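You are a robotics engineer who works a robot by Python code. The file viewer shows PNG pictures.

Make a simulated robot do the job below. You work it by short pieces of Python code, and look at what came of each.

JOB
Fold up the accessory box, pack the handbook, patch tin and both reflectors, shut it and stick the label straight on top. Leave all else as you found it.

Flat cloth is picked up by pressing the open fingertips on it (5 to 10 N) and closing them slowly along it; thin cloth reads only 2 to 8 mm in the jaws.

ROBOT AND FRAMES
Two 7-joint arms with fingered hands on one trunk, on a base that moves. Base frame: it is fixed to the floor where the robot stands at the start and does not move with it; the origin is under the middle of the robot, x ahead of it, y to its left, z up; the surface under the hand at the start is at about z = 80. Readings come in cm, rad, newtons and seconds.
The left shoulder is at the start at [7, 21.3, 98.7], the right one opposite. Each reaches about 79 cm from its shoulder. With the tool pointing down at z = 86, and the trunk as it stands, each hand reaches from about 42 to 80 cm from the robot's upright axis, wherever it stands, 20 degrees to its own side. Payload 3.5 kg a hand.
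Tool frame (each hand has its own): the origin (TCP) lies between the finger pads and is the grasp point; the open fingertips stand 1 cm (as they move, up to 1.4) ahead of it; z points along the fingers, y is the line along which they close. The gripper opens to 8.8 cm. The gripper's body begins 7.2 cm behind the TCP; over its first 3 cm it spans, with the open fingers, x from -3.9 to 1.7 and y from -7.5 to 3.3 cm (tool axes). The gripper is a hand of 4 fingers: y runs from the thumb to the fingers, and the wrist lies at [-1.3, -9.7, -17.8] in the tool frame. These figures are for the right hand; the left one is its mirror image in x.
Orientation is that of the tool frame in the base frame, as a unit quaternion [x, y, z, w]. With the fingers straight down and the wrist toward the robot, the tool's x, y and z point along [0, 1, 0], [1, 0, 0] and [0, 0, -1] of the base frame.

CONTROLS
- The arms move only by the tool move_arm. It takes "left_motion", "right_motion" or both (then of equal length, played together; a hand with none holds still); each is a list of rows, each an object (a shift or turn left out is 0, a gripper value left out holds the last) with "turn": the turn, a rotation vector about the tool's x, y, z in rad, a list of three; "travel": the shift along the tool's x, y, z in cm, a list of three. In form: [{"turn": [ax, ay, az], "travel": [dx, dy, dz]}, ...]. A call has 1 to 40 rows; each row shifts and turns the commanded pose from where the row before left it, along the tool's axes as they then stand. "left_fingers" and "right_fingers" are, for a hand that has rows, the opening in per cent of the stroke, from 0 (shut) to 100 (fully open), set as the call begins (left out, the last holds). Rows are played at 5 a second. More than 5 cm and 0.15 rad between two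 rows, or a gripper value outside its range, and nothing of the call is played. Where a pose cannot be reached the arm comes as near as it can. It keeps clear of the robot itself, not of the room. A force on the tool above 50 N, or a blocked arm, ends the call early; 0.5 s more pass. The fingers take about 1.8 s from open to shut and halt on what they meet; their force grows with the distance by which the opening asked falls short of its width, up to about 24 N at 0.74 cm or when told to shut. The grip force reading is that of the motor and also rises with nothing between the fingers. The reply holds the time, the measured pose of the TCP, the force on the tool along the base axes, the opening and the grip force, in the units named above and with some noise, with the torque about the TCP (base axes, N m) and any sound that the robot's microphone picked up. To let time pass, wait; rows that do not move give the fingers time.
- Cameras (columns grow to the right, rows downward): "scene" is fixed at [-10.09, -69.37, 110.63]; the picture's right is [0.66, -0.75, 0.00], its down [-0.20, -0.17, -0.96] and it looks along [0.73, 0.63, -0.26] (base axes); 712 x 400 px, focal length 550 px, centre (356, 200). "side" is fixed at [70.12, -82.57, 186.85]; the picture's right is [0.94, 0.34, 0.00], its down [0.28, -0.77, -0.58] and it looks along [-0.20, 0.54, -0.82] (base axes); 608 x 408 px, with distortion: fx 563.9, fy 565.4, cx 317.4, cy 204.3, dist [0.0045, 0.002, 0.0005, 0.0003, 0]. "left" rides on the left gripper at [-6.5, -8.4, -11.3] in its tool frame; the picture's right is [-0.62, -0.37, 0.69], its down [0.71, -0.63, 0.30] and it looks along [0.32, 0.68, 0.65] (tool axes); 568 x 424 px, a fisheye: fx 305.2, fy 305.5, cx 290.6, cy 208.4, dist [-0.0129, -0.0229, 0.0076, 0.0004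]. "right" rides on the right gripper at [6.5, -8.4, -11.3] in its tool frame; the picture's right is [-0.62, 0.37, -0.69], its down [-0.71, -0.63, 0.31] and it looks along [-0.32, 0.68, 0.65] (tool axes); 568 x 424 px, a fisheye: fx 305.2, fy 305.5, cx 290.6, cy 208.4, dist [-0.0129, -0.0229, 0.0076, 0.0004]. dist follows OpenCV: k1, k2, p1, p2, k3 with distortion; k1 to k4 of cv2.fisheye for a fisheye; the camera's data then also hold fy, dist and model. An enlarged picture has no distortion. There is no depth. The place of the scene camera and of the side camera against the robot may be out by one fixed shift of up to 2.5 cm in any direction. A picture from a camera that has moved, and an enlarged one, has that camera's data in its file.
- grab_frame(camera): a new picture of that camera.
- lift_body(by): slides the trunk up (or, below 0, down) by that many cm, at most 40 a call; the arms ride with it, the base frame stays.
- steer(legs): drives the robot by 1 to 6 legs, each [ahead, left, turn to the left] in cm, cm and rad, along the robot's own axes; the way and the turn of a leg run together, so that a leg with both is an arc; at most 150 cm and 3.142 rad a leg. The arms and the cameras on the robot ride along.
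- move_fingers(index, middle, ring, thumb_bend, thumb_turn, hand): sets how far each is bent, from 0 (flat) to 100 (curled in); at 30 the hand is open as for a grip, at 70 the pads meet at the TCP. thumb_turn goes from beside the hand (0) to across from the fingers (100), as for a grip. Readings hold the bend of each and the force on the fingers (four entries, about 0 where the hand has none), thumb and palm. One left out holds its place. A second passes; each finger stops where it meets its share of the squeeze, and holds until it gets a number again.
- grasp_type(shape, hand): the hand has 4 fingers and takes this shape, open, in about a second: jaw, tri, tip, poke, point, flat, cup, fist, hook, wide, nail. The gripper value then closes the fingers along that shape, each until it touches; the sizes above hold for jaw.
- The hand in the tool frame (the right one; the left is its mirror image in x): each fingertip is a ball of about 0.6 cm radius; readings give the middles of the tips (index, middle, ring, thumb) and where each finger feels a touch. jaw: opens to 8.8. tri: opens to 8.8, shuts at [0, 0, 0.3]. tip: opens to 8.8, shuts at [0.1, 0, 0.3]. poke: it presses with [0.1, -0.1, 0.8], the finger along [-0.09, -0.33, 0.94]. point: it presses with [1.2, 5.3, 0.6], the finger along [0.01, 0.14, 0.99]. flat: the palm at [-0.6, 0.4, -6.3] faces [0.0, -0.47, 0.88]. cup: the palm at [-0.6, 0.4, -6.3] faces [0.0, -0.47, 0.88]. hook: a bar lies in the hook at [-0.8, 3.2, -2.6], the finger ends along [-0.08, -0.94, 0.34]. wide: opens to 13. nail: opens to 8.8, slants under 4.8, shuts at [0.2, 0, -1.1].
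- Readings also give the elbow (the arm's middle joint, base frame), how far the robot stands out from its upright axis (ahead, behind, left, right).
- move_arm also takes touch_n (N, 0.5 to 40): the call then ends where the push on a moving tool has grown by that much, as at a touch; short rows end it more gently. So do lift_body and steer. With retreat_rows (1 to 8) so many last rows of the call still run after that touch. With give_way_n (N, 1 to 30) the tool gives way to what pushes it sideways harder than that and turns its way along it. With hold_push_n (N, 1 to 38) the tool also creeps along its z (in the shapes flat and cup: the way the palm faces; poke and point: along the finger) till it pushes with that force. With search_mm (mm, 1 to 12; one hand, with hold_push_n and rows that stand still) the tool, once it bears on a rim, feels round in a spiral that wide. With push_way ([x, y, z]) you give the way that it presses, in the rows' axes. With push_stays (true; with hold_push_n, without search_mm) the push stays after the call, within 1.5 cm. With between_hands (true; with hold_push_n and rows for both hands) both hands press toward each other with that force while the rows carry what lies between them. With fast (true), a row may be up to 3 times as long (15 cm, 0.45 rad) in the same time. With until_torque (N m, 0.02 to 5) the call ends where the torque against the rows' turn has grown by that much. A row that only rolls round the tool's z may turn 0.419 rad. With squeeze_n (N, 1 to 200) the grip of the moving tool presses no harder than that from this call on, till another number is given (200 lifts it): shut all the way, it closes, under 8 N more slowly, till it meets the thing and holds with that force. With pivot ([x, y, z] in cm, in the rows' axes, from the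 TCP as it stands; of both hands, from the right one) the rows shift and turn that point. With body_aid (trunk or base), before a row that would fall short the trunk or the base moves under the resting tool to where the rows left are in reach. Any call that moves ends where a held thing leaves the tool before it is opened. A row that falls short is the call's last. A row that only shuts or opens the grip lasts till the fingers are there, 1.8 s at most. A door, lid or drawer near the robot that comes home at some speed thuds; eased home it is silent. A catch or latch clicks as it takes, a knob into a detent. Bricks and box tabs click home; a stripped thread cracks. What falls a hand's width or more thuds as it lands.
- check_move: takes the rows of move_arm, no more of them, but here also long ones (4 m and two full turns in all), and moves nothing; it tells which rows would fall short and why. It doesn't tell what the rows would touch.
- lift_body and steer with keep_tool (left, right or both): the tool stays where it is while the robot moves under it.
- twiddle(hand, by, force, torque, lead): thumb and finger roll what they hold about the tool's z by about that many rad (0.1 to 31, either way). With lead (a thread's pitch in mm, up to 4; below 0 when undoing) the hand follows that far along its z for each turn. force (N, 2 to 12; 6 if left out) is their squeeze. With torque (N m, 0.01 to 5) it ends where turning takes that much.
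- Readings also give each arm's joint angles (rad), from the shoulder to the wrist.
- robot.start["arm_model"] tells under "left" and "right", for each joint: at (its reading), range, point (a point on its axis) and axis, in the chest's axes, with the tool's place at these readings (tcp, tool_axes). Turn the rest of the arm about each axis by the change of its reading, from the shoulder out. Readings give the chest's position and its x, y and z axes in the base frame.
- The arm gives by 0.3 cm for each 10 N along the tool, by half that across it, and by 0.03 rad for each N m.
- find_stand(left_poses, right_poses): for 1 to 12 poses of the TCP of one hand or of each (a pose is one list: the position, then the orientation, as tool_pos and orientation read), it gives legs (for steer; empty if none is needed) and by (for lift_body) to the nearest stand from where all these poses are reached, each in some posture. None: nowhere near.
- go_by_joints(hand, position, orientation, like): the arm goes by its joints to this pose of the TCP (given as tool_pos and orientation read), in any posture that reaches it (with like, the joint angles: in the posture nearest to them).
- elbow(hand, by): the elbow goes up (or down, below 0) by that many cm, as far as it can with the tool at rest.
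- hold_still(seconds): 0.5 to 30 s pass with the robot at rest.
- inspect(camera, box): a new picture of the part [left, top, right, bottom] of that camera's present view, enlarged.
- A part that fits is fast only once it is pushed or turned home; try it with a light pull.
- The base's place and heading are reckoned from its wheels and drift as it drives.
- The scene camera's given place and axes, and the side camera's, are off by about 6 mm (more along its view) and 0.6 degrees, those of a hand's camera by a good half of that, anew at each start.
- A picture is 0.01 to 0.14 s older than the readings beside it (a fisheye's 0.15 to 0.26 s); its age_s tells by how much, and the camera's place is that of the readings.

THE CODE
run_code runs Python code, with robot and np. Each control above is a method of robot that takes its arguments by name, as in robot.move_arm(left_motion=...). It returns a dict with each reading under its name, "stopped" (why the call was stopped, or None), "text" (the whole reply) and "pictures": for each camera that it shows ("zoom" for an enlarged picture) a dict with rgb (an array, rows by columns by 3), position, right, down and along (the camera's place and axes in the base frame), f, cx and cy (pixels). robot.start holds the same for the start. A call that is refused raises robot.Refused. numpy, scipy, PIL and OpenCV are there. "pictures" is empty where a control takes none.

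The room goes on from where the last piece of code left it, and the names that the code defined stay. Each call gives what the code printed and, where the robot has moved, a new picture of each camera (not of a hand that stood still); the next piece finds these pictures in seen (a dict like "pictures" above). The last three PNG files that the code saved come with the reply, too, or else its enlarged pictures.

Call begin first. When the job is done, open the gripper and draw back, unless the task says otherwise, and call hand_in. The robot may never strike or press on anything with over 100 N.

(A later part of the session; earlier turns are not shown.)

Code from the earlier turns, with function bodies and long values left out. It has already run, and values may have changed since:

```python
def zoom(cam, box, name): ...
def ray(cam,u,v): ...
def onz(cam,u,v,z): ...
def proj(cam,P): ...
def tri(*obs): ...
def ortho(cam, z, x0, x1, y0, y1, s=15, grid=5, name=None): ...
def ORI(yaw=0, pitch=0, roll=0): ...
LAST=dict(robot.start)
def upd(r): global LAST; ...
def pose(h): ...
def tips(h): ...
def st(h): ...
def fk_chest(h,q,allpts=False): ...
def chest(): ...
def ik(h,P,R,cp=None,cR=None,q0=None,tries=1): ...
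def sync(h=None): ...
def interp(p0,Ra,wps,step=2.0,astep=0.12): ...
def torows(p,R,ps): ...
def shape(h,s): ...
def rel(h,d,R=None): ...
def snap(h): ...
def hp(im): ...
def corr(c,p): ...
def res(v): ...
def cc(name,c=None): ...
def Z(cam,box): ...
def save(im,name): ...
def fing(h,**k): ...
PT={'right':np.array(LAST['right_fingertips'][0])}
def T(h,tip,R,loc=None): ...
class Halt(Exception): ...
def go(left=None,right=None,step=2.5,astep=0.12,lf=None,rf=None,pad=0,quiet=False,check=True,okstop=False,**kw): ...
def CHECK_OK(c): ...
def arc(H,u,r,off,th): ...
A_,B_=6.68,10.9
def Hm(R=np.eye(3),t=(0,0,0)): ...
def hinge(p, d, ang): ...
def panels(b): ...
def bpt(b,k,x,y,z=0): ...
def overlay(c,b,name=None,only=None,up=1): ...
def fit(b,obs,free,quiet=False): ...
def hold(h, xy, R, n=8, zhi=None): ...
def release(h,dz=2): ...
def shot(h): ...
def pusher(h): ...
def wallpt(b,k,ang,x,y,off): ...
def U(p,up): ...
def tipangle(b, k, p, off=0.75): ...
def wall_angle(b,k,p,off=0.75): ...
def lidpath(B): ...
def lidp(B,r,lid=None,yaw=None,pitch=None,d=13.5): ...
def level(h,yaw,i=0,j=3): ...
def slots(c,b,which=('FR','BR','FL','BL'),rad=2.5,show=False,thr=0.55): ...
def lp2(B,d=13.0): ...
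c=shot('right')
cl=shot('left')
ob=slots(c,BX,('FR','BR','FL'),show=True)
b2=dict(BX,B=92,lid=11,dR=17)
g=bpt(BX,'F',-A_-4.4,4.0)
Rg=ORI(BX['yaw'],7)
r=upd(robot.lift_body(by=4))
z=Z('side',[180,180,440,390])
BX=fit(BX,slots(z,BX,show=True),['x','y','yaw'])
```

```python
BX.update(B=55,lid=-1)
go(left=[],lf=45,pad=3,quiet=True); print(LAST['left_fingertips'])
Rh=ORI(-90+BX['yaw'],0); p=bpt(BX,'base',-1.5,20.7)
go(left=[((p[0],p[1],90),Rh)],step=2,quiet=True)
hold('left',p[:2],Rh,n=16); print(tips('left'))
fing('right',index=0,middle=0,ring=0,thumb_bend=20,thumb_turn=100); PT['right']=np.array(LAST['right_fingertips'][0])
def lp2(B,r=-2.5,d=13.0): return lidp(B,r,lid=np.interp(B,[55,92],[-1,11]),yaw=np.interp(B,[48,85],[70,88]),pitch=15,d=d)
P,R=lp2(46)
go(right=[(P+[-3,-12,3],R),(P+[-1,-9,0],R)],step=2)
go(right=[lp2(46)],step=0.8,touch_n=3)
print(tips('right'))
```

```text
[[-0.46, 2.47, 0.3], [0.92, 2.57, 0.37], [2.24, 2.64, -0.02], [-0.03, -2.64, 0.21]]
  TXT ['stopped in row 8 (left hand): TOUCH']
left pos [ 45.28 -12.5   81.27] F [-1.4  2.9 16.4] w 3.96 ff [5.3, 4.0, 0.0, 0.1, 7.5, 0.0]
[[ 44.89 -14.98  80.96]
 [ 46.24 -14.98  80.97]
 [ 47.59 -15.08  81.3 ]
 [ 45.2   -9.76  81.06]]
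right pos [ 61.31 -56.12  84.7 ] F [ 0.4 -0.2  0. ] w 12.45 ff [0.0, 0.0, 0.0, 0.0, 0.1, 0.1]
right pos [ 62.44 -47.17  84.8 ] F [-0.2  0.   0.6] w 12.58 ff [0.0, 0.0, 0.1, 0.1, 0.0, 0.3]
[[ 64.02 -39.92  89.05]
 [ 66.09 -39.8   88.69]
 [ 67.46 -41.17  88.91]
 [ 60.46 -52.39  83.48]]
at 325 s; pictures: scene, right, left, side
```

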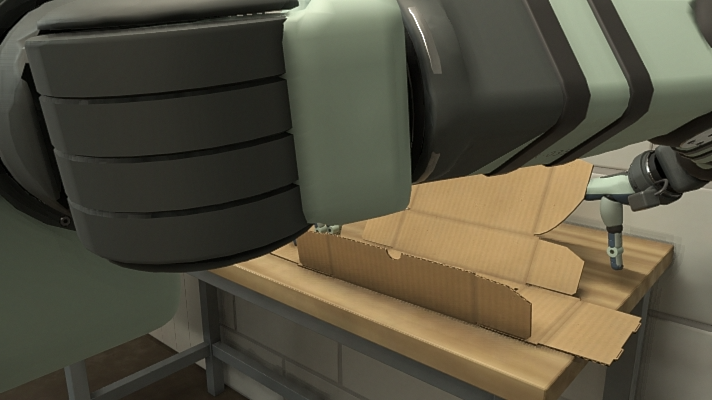

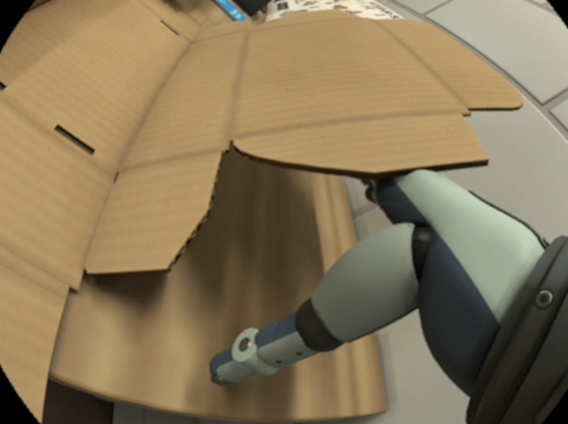

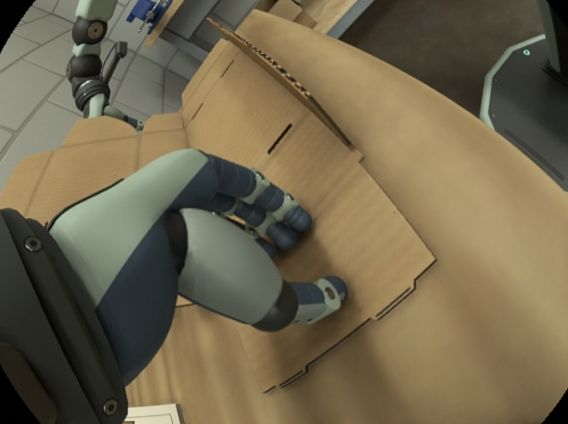

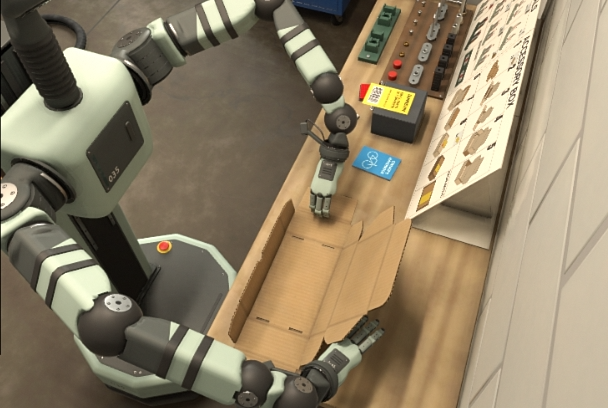

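```python
go(right=[lp2(B) for B in (55,65,75,85,95,105,113,120)],step=0.55,touch_n=6)
print(LAST['left_contact_force'],LAST['left_finger forces'],LAST.get('right_touch'))
c=shot('right')
BX=fit(BX,slots(c,BX,('FR','BR','FL'),show=True),['x','y','yaw'])
b2=dict(BX,B=120,lid=11)
overlay(c,b2,'a.png',up=2); overlay(Z('side',[170,150,400,380]),b2,'b.png',up=1.5)
```

```text
right pos [ 48.08 -47.51  87.18] F [ 0.4 -0.5  0. ] w 13.11 ff [1.2, 0.1, 0.1, 0.0, 0.1, 0.0]
[-2.0, -1.9, 15.9] [6.6, 0.3, 0.1, 0.1, 8.6, 0.0] [[1.39, 8.4, -2.6], None, None, None]
FR 0.89 [-1.3  0.  -0. ]
BR 0.85 [-1.25 -0.25 -0.  ]
FL 0.77 [-0.55  0.2  -0.  ]
{'x': 46.34, 'y': -33.15, 'yaw': -0.64} res [ 0.2  0.2 -0.2 -0.3 -0.4  0.4]
at 333 s; pictures: scene, right, side, a.png, b.png
```

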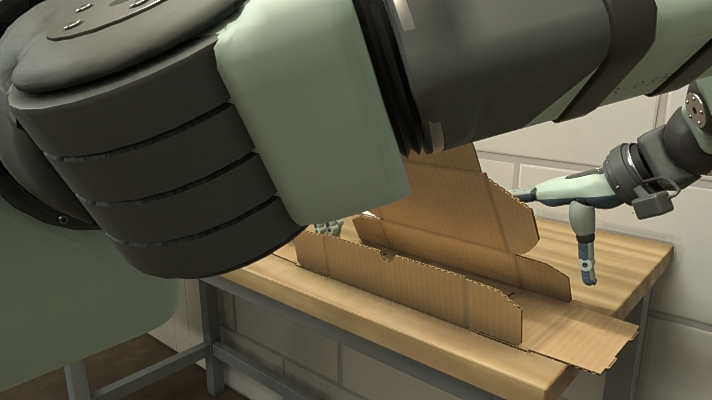

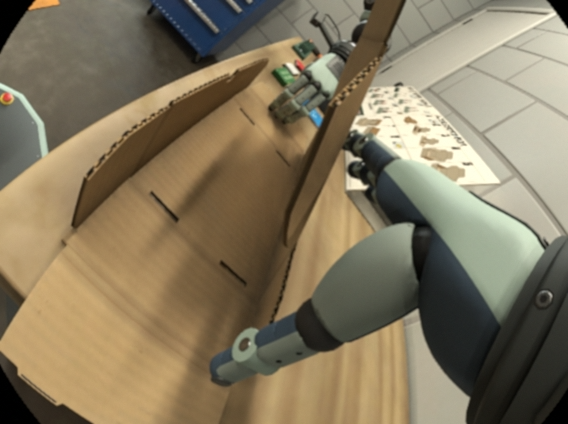

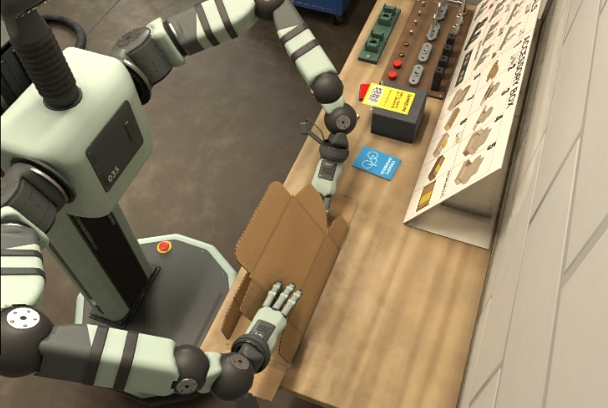

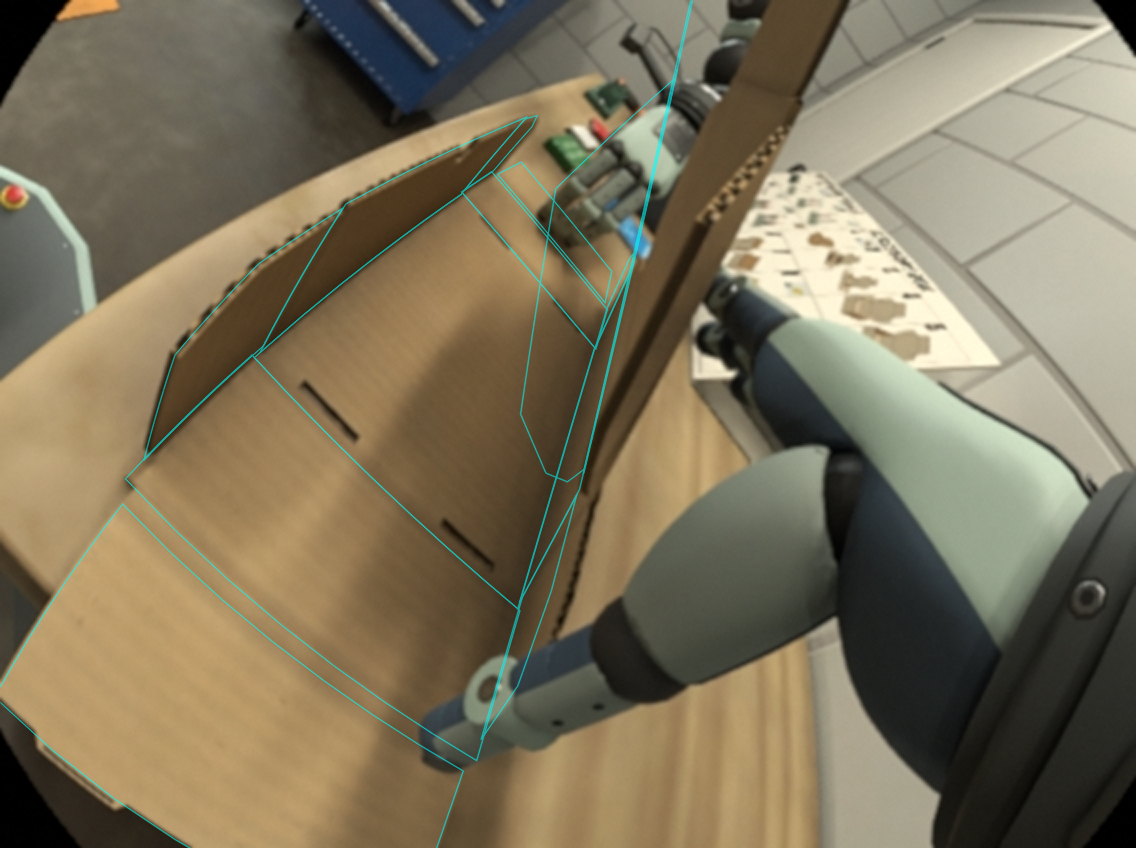

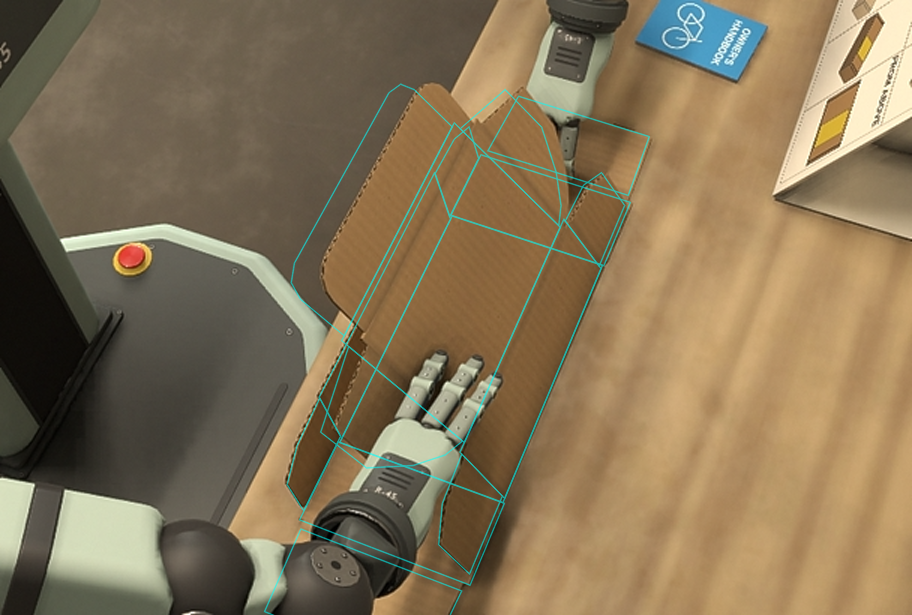

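```python
def lp3(B): return lidp(B,-2.5,lid=np.interp(B,[92,128],[0,11]),yaw=88,pitch=12,d=13.0)
go(right=[lp3(B) for B in (122,127,131)],step=0.5,touch_n=6)
c=shot('right'); BX=fit(BX,slots(c,BX,('FR','BR','FL')),['x','y','yaw'])
b2=dict(BX,B=129,lid=11); overlay(Z('side',[170,150,400,380]),b2,'a.png',up=1.5)
go(right=[lp3(B) for B in (120,110,100,90,80)],step=1)
go(right=[rel('right',(0.5,-8,0)),rel('right',(-3,-13,3)),((44,-60,96),ORI(70,5))],step=1.8)
b2=dict(BX,B=90,lid=0); overlay(Z('side',[170,150,400,380]),b2,'b.png',up=1.5); overlay(shot('right'),b2,'c.png',up=2)
```

```text
right pos [ 44.94 -47.72  86.04] F [ 1.1 -0.4  0.3] w 12.97 ff [1.3, 0.0, 0.0, 0.0, 0.0, 0.0]
{'x': 46.27, 'y': -33.18, 'yaw': -1.94} res [ 0.3 -0.4 -0.2  0.6 -0.2 -0.2]
right pos [ 56.6  -48.19  89.23] F [ 0.4  0.  -0.1] w 12.43 ff [0.1, 0.0, 0.0, 0.1, 0.1, 0.0]
right pos [ 44.17 -59.86  95.96] F [-0.3  0.9  0.4] w 12.43 ff [0.0, 0.1, 0.0, 0.1, 0.0, 0.0]
at 342 s; pictures: scene, right, side, a.png, b.png, c.png
```

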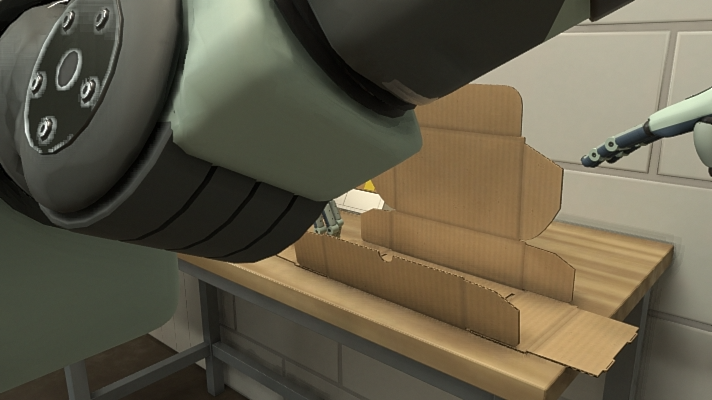

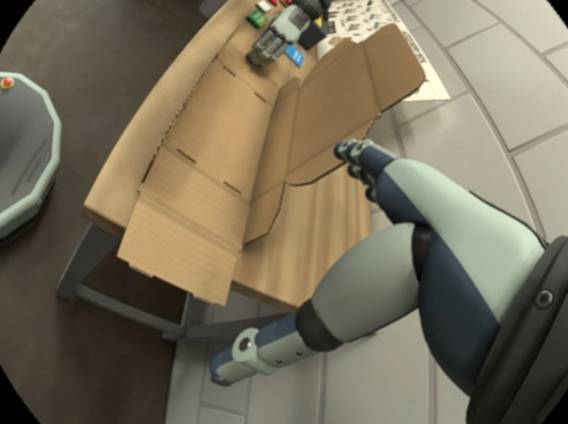

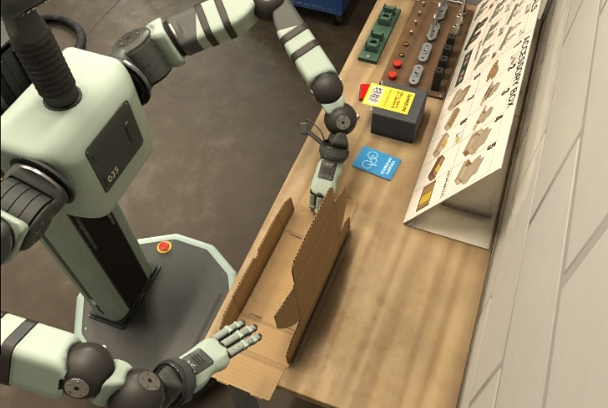

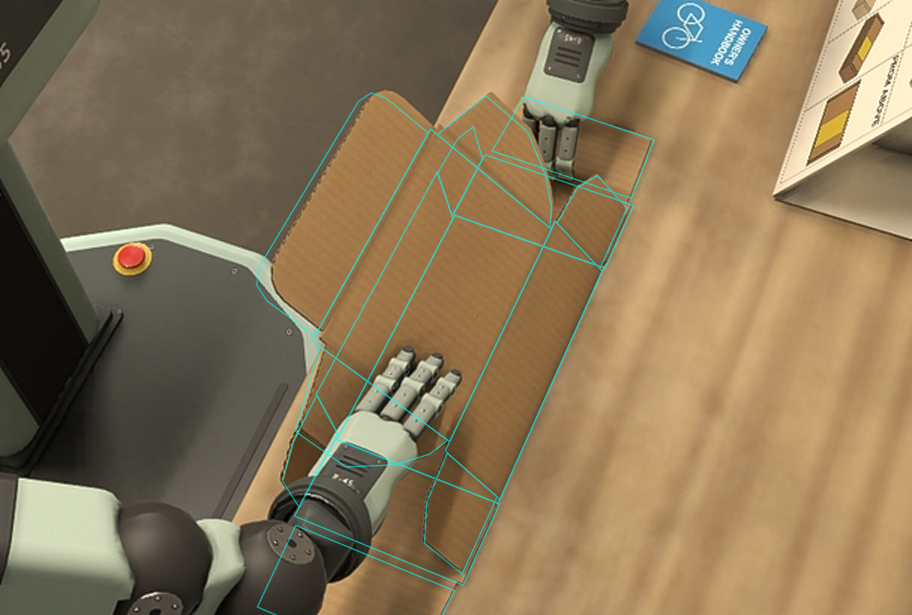

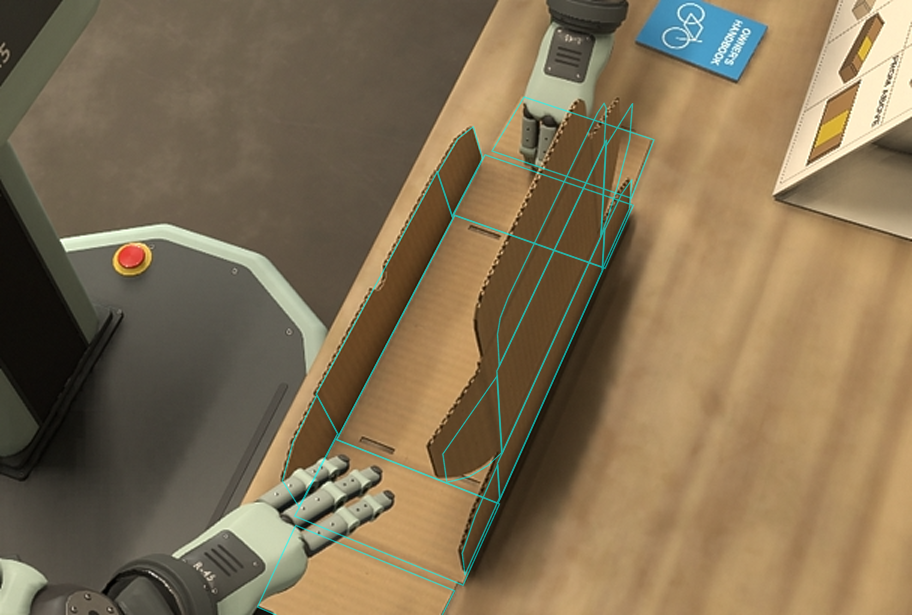

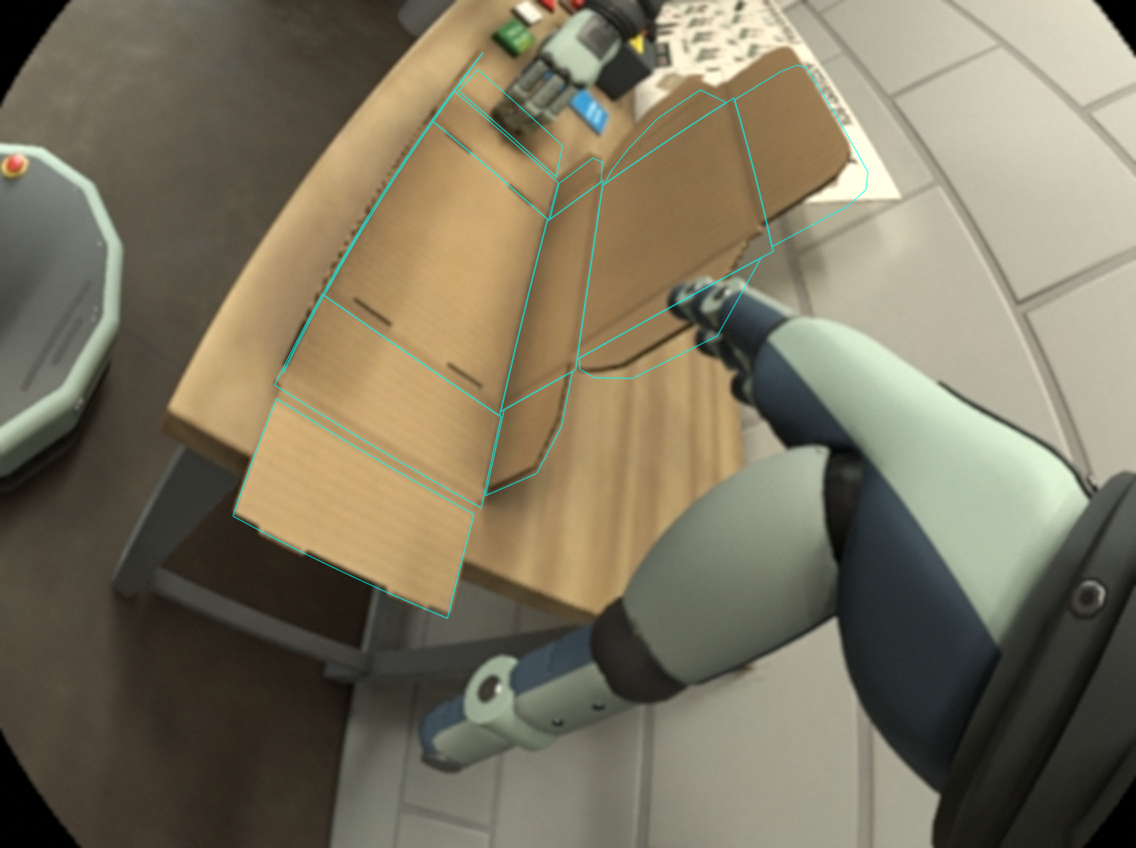

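```python
BX.update(B=92,lid=2.5,dR=18,F=82)
release('left',2)
go(left=[rel('left',(-1,0,8))],step=2,lf=30,quiet=True,okstop=True)
Rh=ORI(-68+BX['yaw'],0); p=bpt(BX,'base',1.8,5.5)
go(left=[((p[0],p[1],89),Rh)],step=2,quiet=True)
hold('left',p[:2],Rh,n=16); print(tips('left'))
pusher('right'); sync('right')
z=Z('side',[170,170,400,400]); BX=fit(BX,slots(z,BX,('FR','FL')),['x','y','yaw']); overlay(z,BX,'a.png',up=1.5)
overlay(shot('right'),BX,'b.png',up=2)
```

```text
TXT ['stopped in row 3 (left hand): the held thing left the tool; the commanded pose is now the measured one']
  TXT ['stopped in row 8 (left hand): TOUCH']
left pos [ 48.49 -27.9   81.2 ] F [ 0.9 -2.3 13. ] w 2.46 ff [10.0, 0.0, 0.0, 0.1, 2.7, 0.0]
[[ 48.61 -29.56  81.01]
 [ 49.91 -29.12  81.03]
 [ 51.34 -28.92  81.19]
 [ 48.   -26.86  81.08]]
[[0.5, 4.88, 0.17], [-0.85, -0.56, -4.85], [-2.12, -0.85, -5.19], [1.88, 2.97, -2.91]] [30.0, 100.0, 100.0, 100.0, 83.0]
{'x': 46.07, 'y': -32.98, 'yaw': -1.39} res [ 0.1 -0.1 -0.1  0.2]
at 356 s; pictures: scene, right, left, side, a.png, b.png
```

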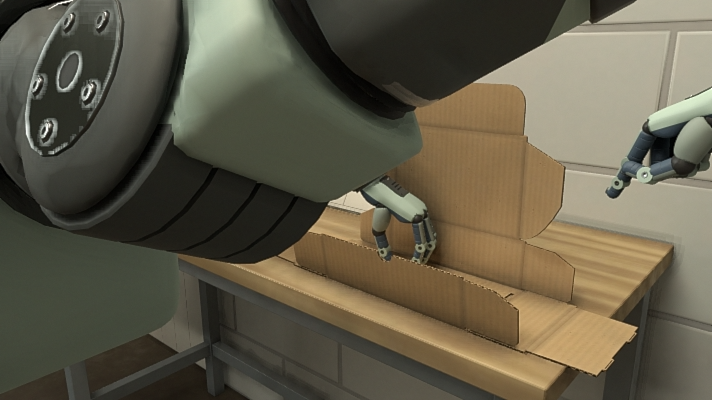

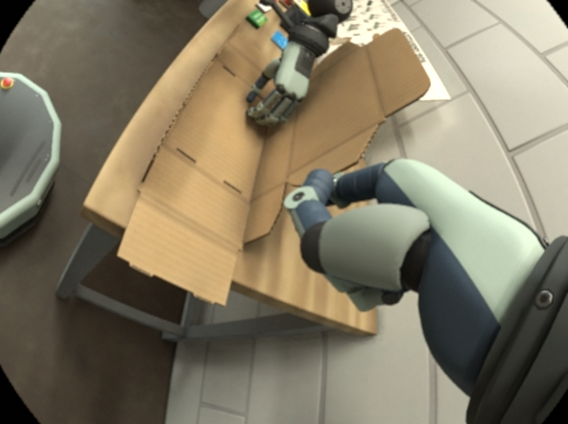

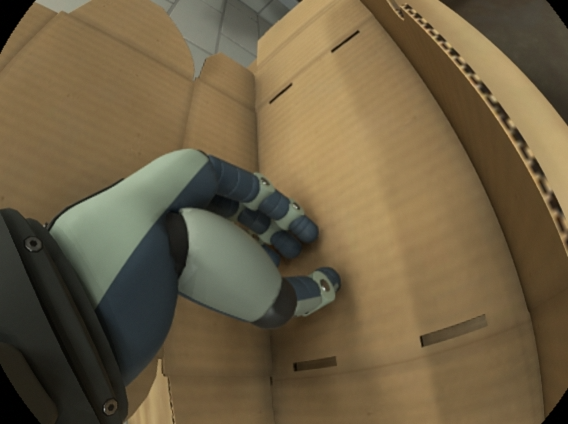

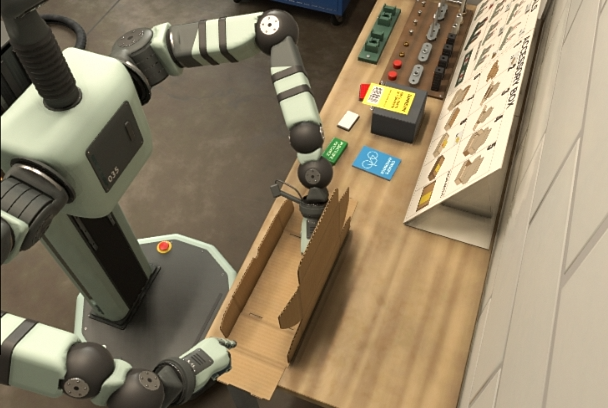

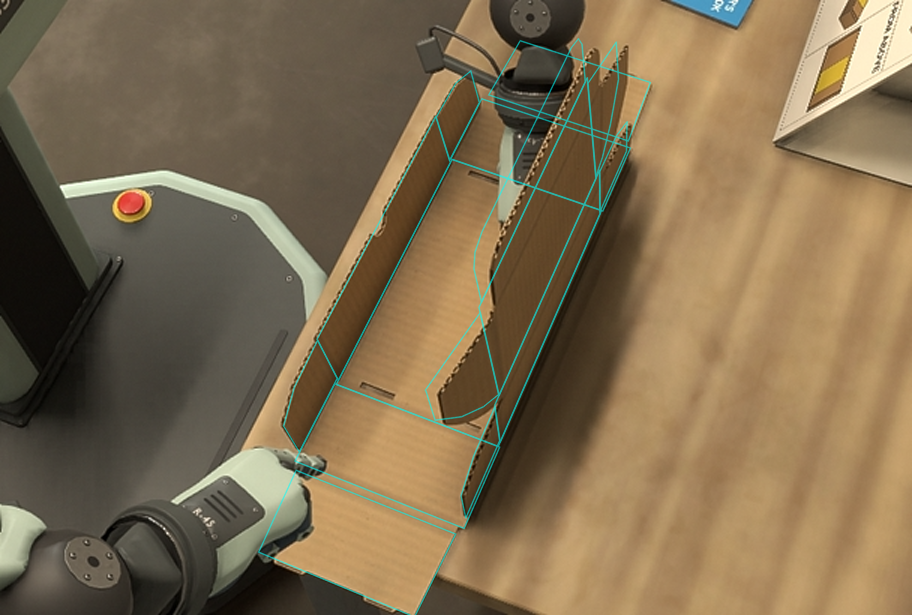

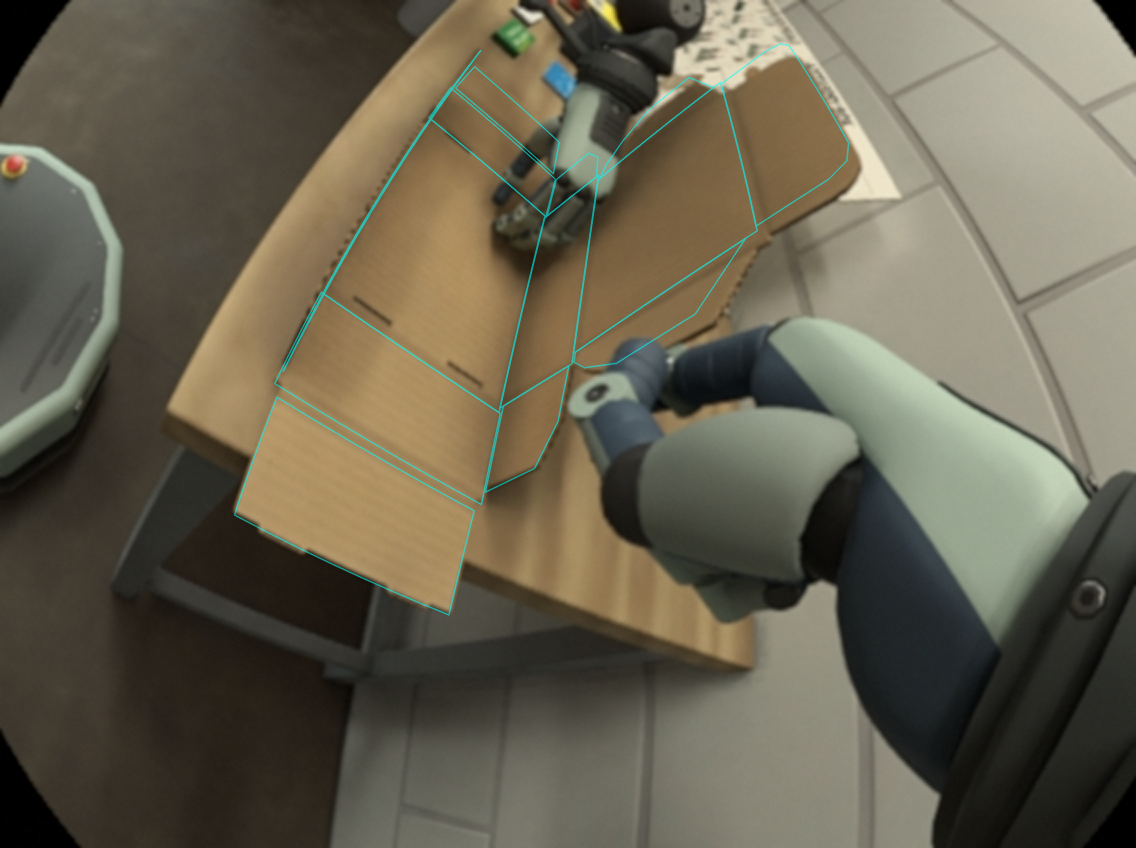

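```python
BX.update(B=90.5,lid=1)
Rp=ORI(55,0)
p0=wallpt(BX,'F',68,-A_-5.0,-5.5,0.75); print(p0)
go(right=[T('right',p0+[-0.5,-3,8],Rp),T('right',p0+[-0.3,0,3],Rp),T('right',p0,Rp)],step=1.8)
for ths in [(80,95,110,122,132),(138,),(142,),(145,),(148,)]:
    r=go(right=[T('right',wallpt(BX,'F',t,-A_-5.2,-5.5,0.75),Rp) for t in ths],step=0.45,touch_n=9)
    a=wall_angle(BX,'F',tips('right')[0]); print(ths,a,LAST['left_contact_force'])
    if r['stopped'] or a[0]>133: break
z=Z('side',[170,170,400,400]); overlay(z,dict(BX,F=a[0]),'a.png',up=1.5)
go(right=[T('right',wallpt(BX,'F',t,-A_-5.1,-5.5,0.75),Rp) for t in (125,110,95,80,72)]+[T('right',p0+[0,-2,5],Rp),T('right',(41,-52,93),ORI(75,10))],step=1.2)
z=Z('side',[170,170,400,400]); BX=fit(BX,slots(z,BX,('FR','FL')),['x','y','yaw']); overlay(z,dict(BX,F=93),'b.png',up=1.5)
```

```text
[ 36.69 -38.25  84.5 ]
right pos [ 34.24 -42.47  84.49] F [-1.1  0.5 -0.4] w 2.47 ff [0.0, 0.0, 0.0, 0.1, 0.1, 0.0]
right pos [ 39.46 -42.69  84.57] F [-4.4 -1.2  2.1] w 2.48 ff [4.1, 0.0, 0.0, 0.0, 0.0, 0.0]
(80, 95, 110, 122, 132) (130.9, 4.96) [0.4, -1.2, 16.7]
right pos [ 40.05 -42.59  84.48] F [-4.2 -1.7  4.4] w 2.53 ff [4.9, 0.0, 0.0, 0.1, 0.1, 0.0]
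(138,) (135.7, 5.45) [1.1, -0.8, 16.1]
right pos [ 40.16 -56.81  92.33] F [-0.6  0.1 -0.3] w 2.6 ff [0.0, 0.0, 0.1, 0.0, 0.1, 0.0]
Traceback (most recent call last):
  File "code53", line 12, in <module>
    z=Z('side',[170,170,400,400]); BX=fit(BX,slots(z,BX,('FR','FL')),['x','y','yaw']); overlay(z,dict(BX,F=93),'b.png',up=1.5)
                                      ~~~^^^^^^^^^^^^^^^^^^^^^^^^^^^^^^^^^^^^^^^^^^^^
  File "code24", line 6, in fit
    s=least_squares(f,[b.get(k,0.) for k in free]); bb=dict(b); bb.update({k:round(float(x),2) for k,x in zip(free,s.x)})
  File "code24", line 5, in f
    return np.concatenate([proj(c,(P[k][0]@np.array([p[0],p[1],p[2] if len(p)>2 else 0,1.]))[:3])[0]-np.array(uv) for c,k,p,uv in obs])
           ~~~~~~~~~~~~~~^^^^^^^^^^^^^^^^^^^^^^^^^^^^^^^^^^^^^^^^^^^^^^^^^^^^^^^^^^^^^^^^^^^^^^^^^^^^^^^^^^^^^^^^^^^^^^^^^^^^^^^^^^^^^^
ValueError: need at least one array to concatenate
at 370 s; pictures: scene, right, side, a.png
```

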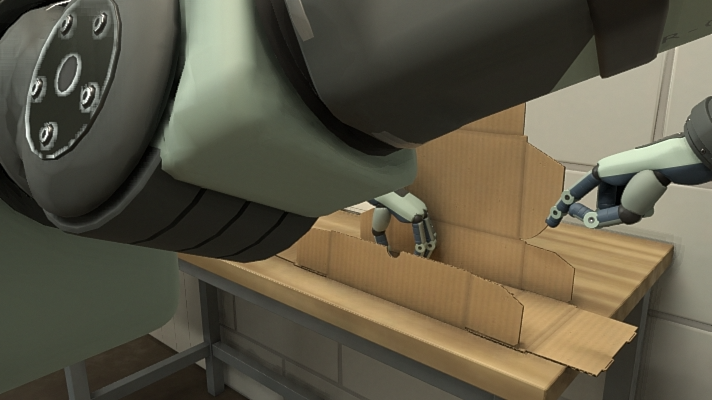

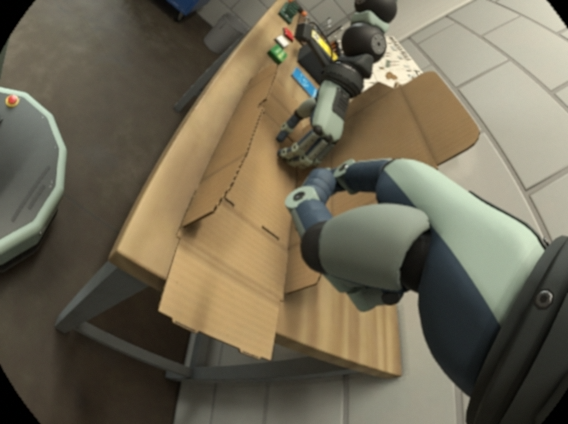

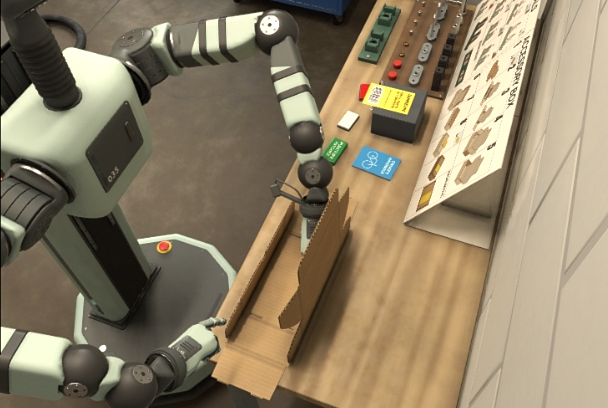

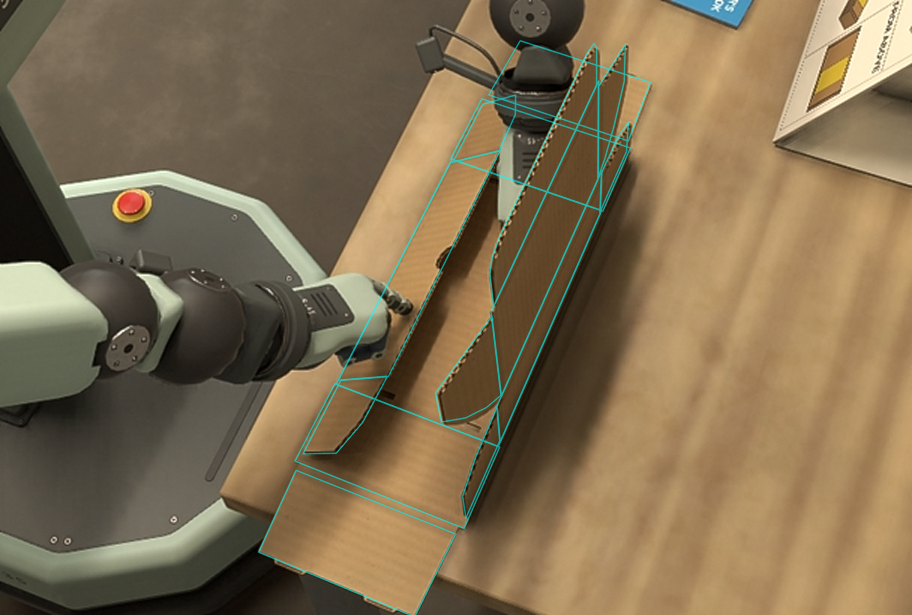

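```python
def pusher2(h):
    shape(h,'flat'); upd(robot.hold_still(seconds=1.0)); fing(h,index=0,middle=100,ring=100); upd(robot.hold_still(seconds=1.2))
    PT[h]=np.array(LAST[h+'_fingertips'][0]); print(LAST[h+'_fingertips'],LAST[h+'_bend']); sync(h)
go(right=[T('right',(41,-56,92),ORI(85,15))],step=1.5,quiet=True)
pusher2('right')
z=Z('side',[170,170,400,400]); overlay(z,dict(BX,F=96),'a.png',up=1.5)
z=Z('scene',[400,130,712,380]); overlay(z,dict(BX,F=96),'b.png',up=1.5)
```

```text
[[1.06, 8.11, -2.0], [-0.84, 2.74, 0.99], [-2.44, 2.28, 0.13], [3.37, 4.66, -3.95]] [0.0, 47.0, 54.0, 33.0, 13.0]
at 376 s; pictures: scene, right, side, a.png, b.png
```

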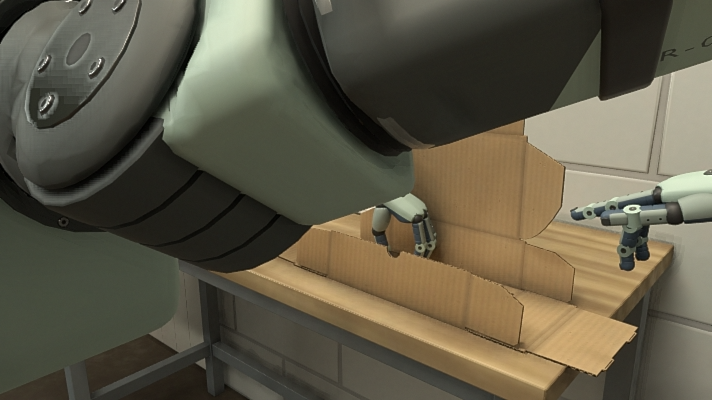

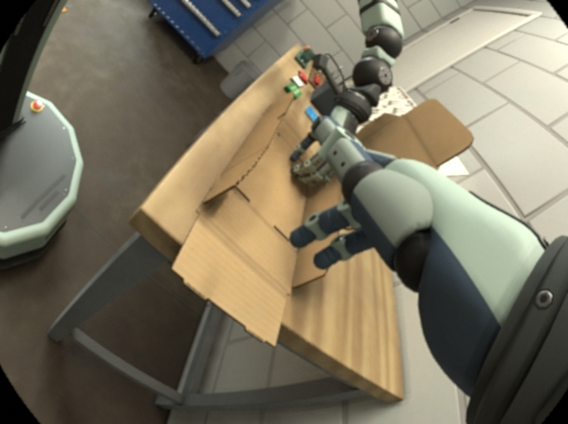

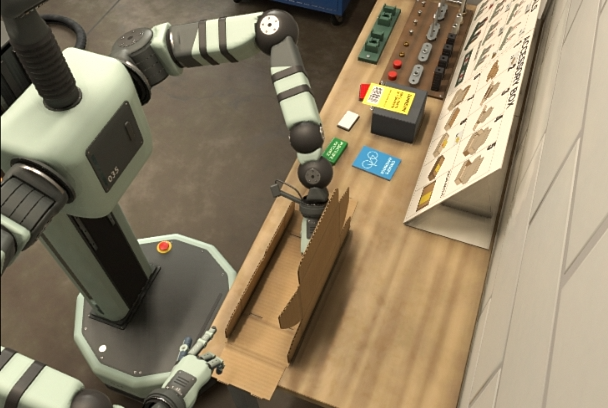

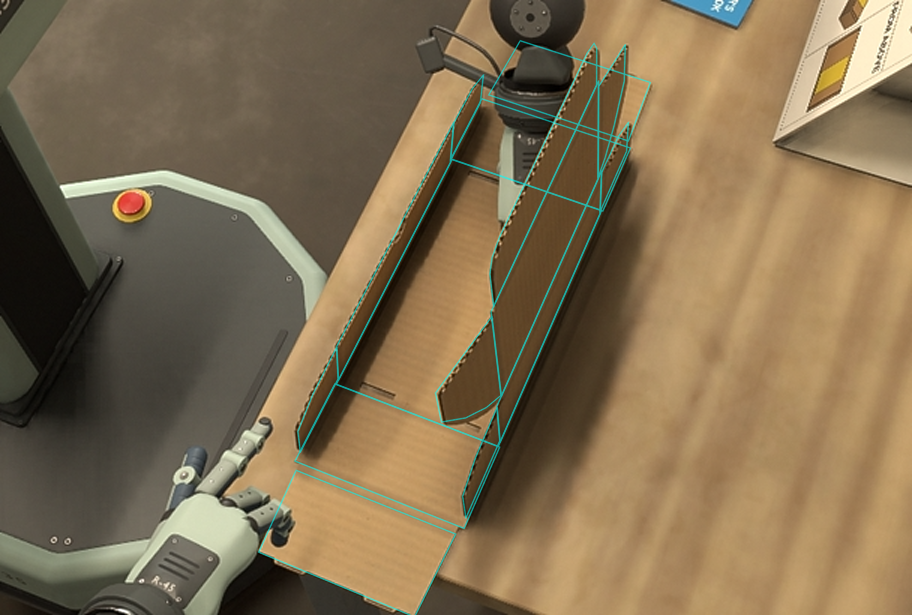

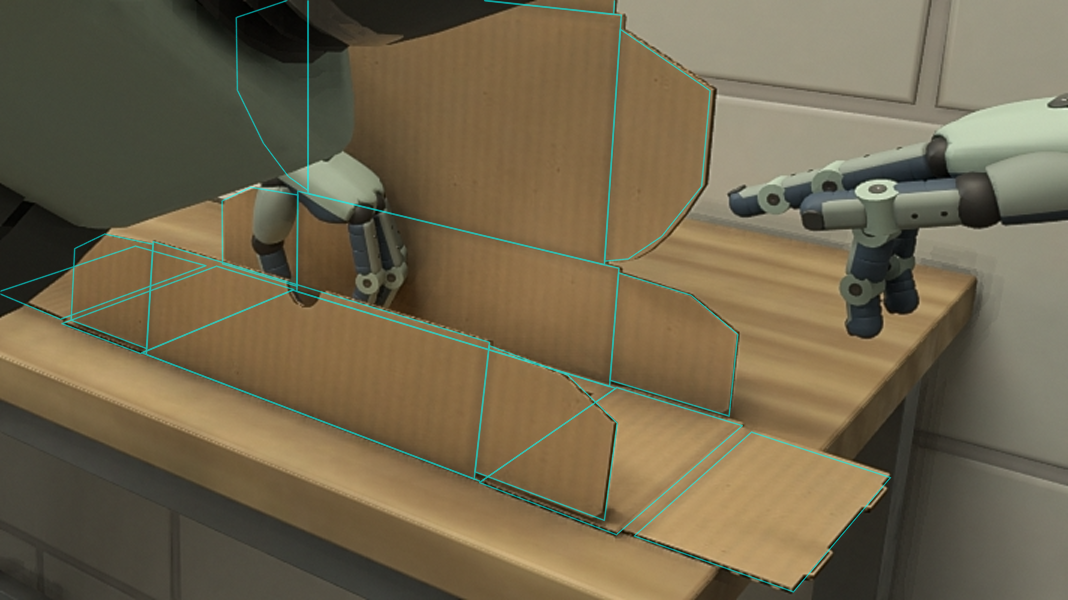

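```python
BX['F']=96
for i in range(2):
    fing('right',middle=100,ring=100); print(LAST['right_fingertips'],LAST['right_bend'])
z=Z('scene',[520,150,712,300]); save(z['rgb'],'a.png')
```

```text
[[0.9, 8.2, -2.21], [-0.94, -0.21, -0.07], [-2.2, -0.51, -1.12], [3.37, 4.66, -3.95]] [0.0, 73.0, 77.0, 34.0, 10.0]
[[0.9, 8.2, -2.21], [-0.79, -1.85, -1.74], [-1.8, -2.07, -3.31], [3.37, 4.66, -3.95]] [0.0, 84.0, 89.0, 33.0, 16.0]
at 378 s; pictures: scene, side, a.png
```

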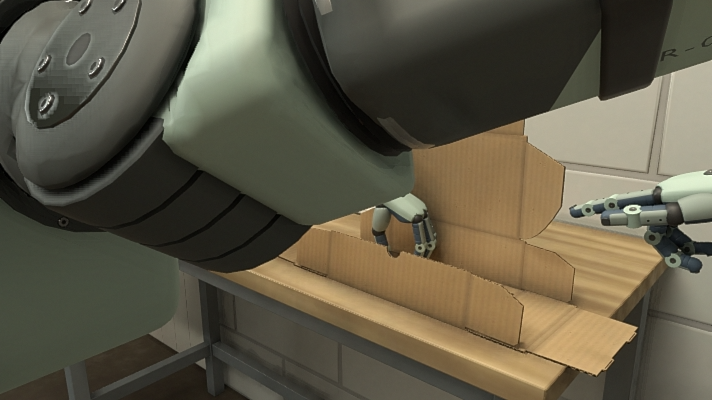

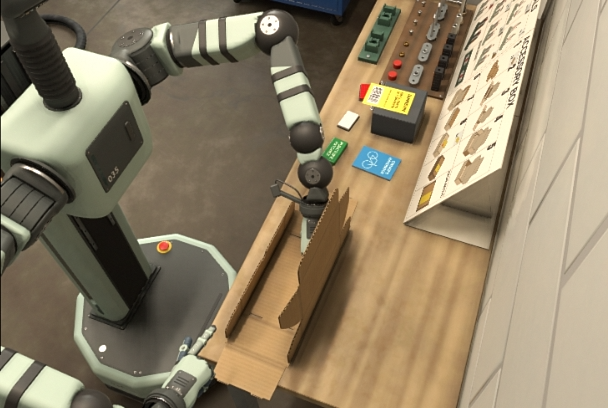

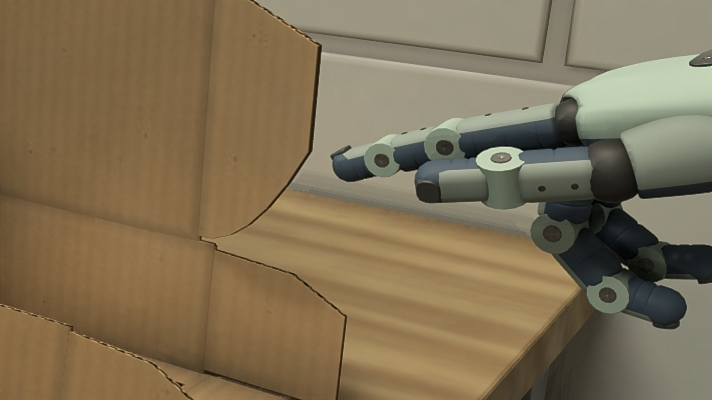

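```python
for i in range(2): fing('right',middle=100,ring=100)
print(LAST['right_fingertips'],LAST['right_bend']); PT['right']=np.array(LAST['right_fingertips'][0])
def earpt(b,k,ang,r=4.5,hgt=3.8,off=0.75):
    sx=-1 if k[1]=='F' else 1; s=1 if k[2]=='L' else -1
    return wallpt(b,k,ang,sx*(A_+hgt),s*(10.55+r),off)
def ear_angle(b,k,p,off=0.75):
    sx=-1 if k[1]=='F' else 1; s=1 if k[2]=='L' else -1
    q=np.linalg.inv(panels(b)[k[1]][0])@np.array([*p,1.]); o=s*q[1]-10.55; r=np.hypot(o,q[2])
    return round(float(np.degrees(np.arctan2(q[2],o)+np.arcsin(off/r)))%360,1),round(float(np.sqrt(r*r-off*off)),2)
b=dict(BX,F=93)
Re=ORI(92,14)
p0=earpt(b,'eFR',-18); print(p0)
go(right=[T('right',p0+[0,-4,3],Re),T('right',p0,Re)],step=1.5)
go(right=[T('right',earpt(b,'eFR',t),Re) for t in range(0,121,10)],step=0.5,touch_n=5)
print(ear_angle(b,'eFR',tips('right')[0]),LAST.get('right_touch'))
go(right=[T('right',earpt(b,'eFR',t),Re) for t in (126,131)],step=0.5,touch_n=5)
a=ear_angle(b,'eFR',tips('right')[0]); print(a)
z=Z('side',[190,230,350,390]); overlay(z,dict(b,eFR=a[0]),'a.png',up=1.5)
go(right=[T('right',earpt(b,'eFR',t),Re) for t in (115,100,85,70)]+[T('right',bpt(b,'base',-2,-19,4.5),Re)],step=1)
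z=Z('side',[190,230,350,390]); overlay(z,dict(b,eFR=90),'b.png',up=1.5)
```

```text
[[0.9, 8.2, -2.21], [-0.8, -1.39, -3.89], [-1.99, -1.11, -4.99], [3.37, 4.66, -3.95]] [0.0, 94.0, 98.0, 33.0, 16.0]
[ 37.14 -47.37  84.05]
right pos [ 38.42 -54.76  79.77] F [-0.3 -0.1 -0.2] w 3.06 ff [0.0, 0.0, 0.1, 0.1, 0.0, 0.1]
right pos [ 41.71 -55.12  79.75] F [-2.9 -1.   1.2] w 3.04 ff [3.7, 0.0, 0.0, 0.0, 0.0, 0.0]
  TXT ['stopped in row 11 (right hand): TOUCH']
(25.6, 4.59) [[0.6, 8.37, -1.91], None, None, None]
right pos [ 42.12 -54.08  79.61] F [-3.7 -1.7 -0.9] w 2.97 ff [4.1, 0.1, 0.1, 0.1, 0.0, 0.1]
  TXT ['stopped in row 4 (right hand): TOUCH']
(34.6, 3.61)
right pos [ 45.01 -59.42  80.66] F [ 0.1 -0.8  0.4] w 2.98 ff [0.0, 0.0, 0.0, 0.0, 0.1, 0.1]
at 392 s; pictures: scene, right, left, side, a.png, b.png
```

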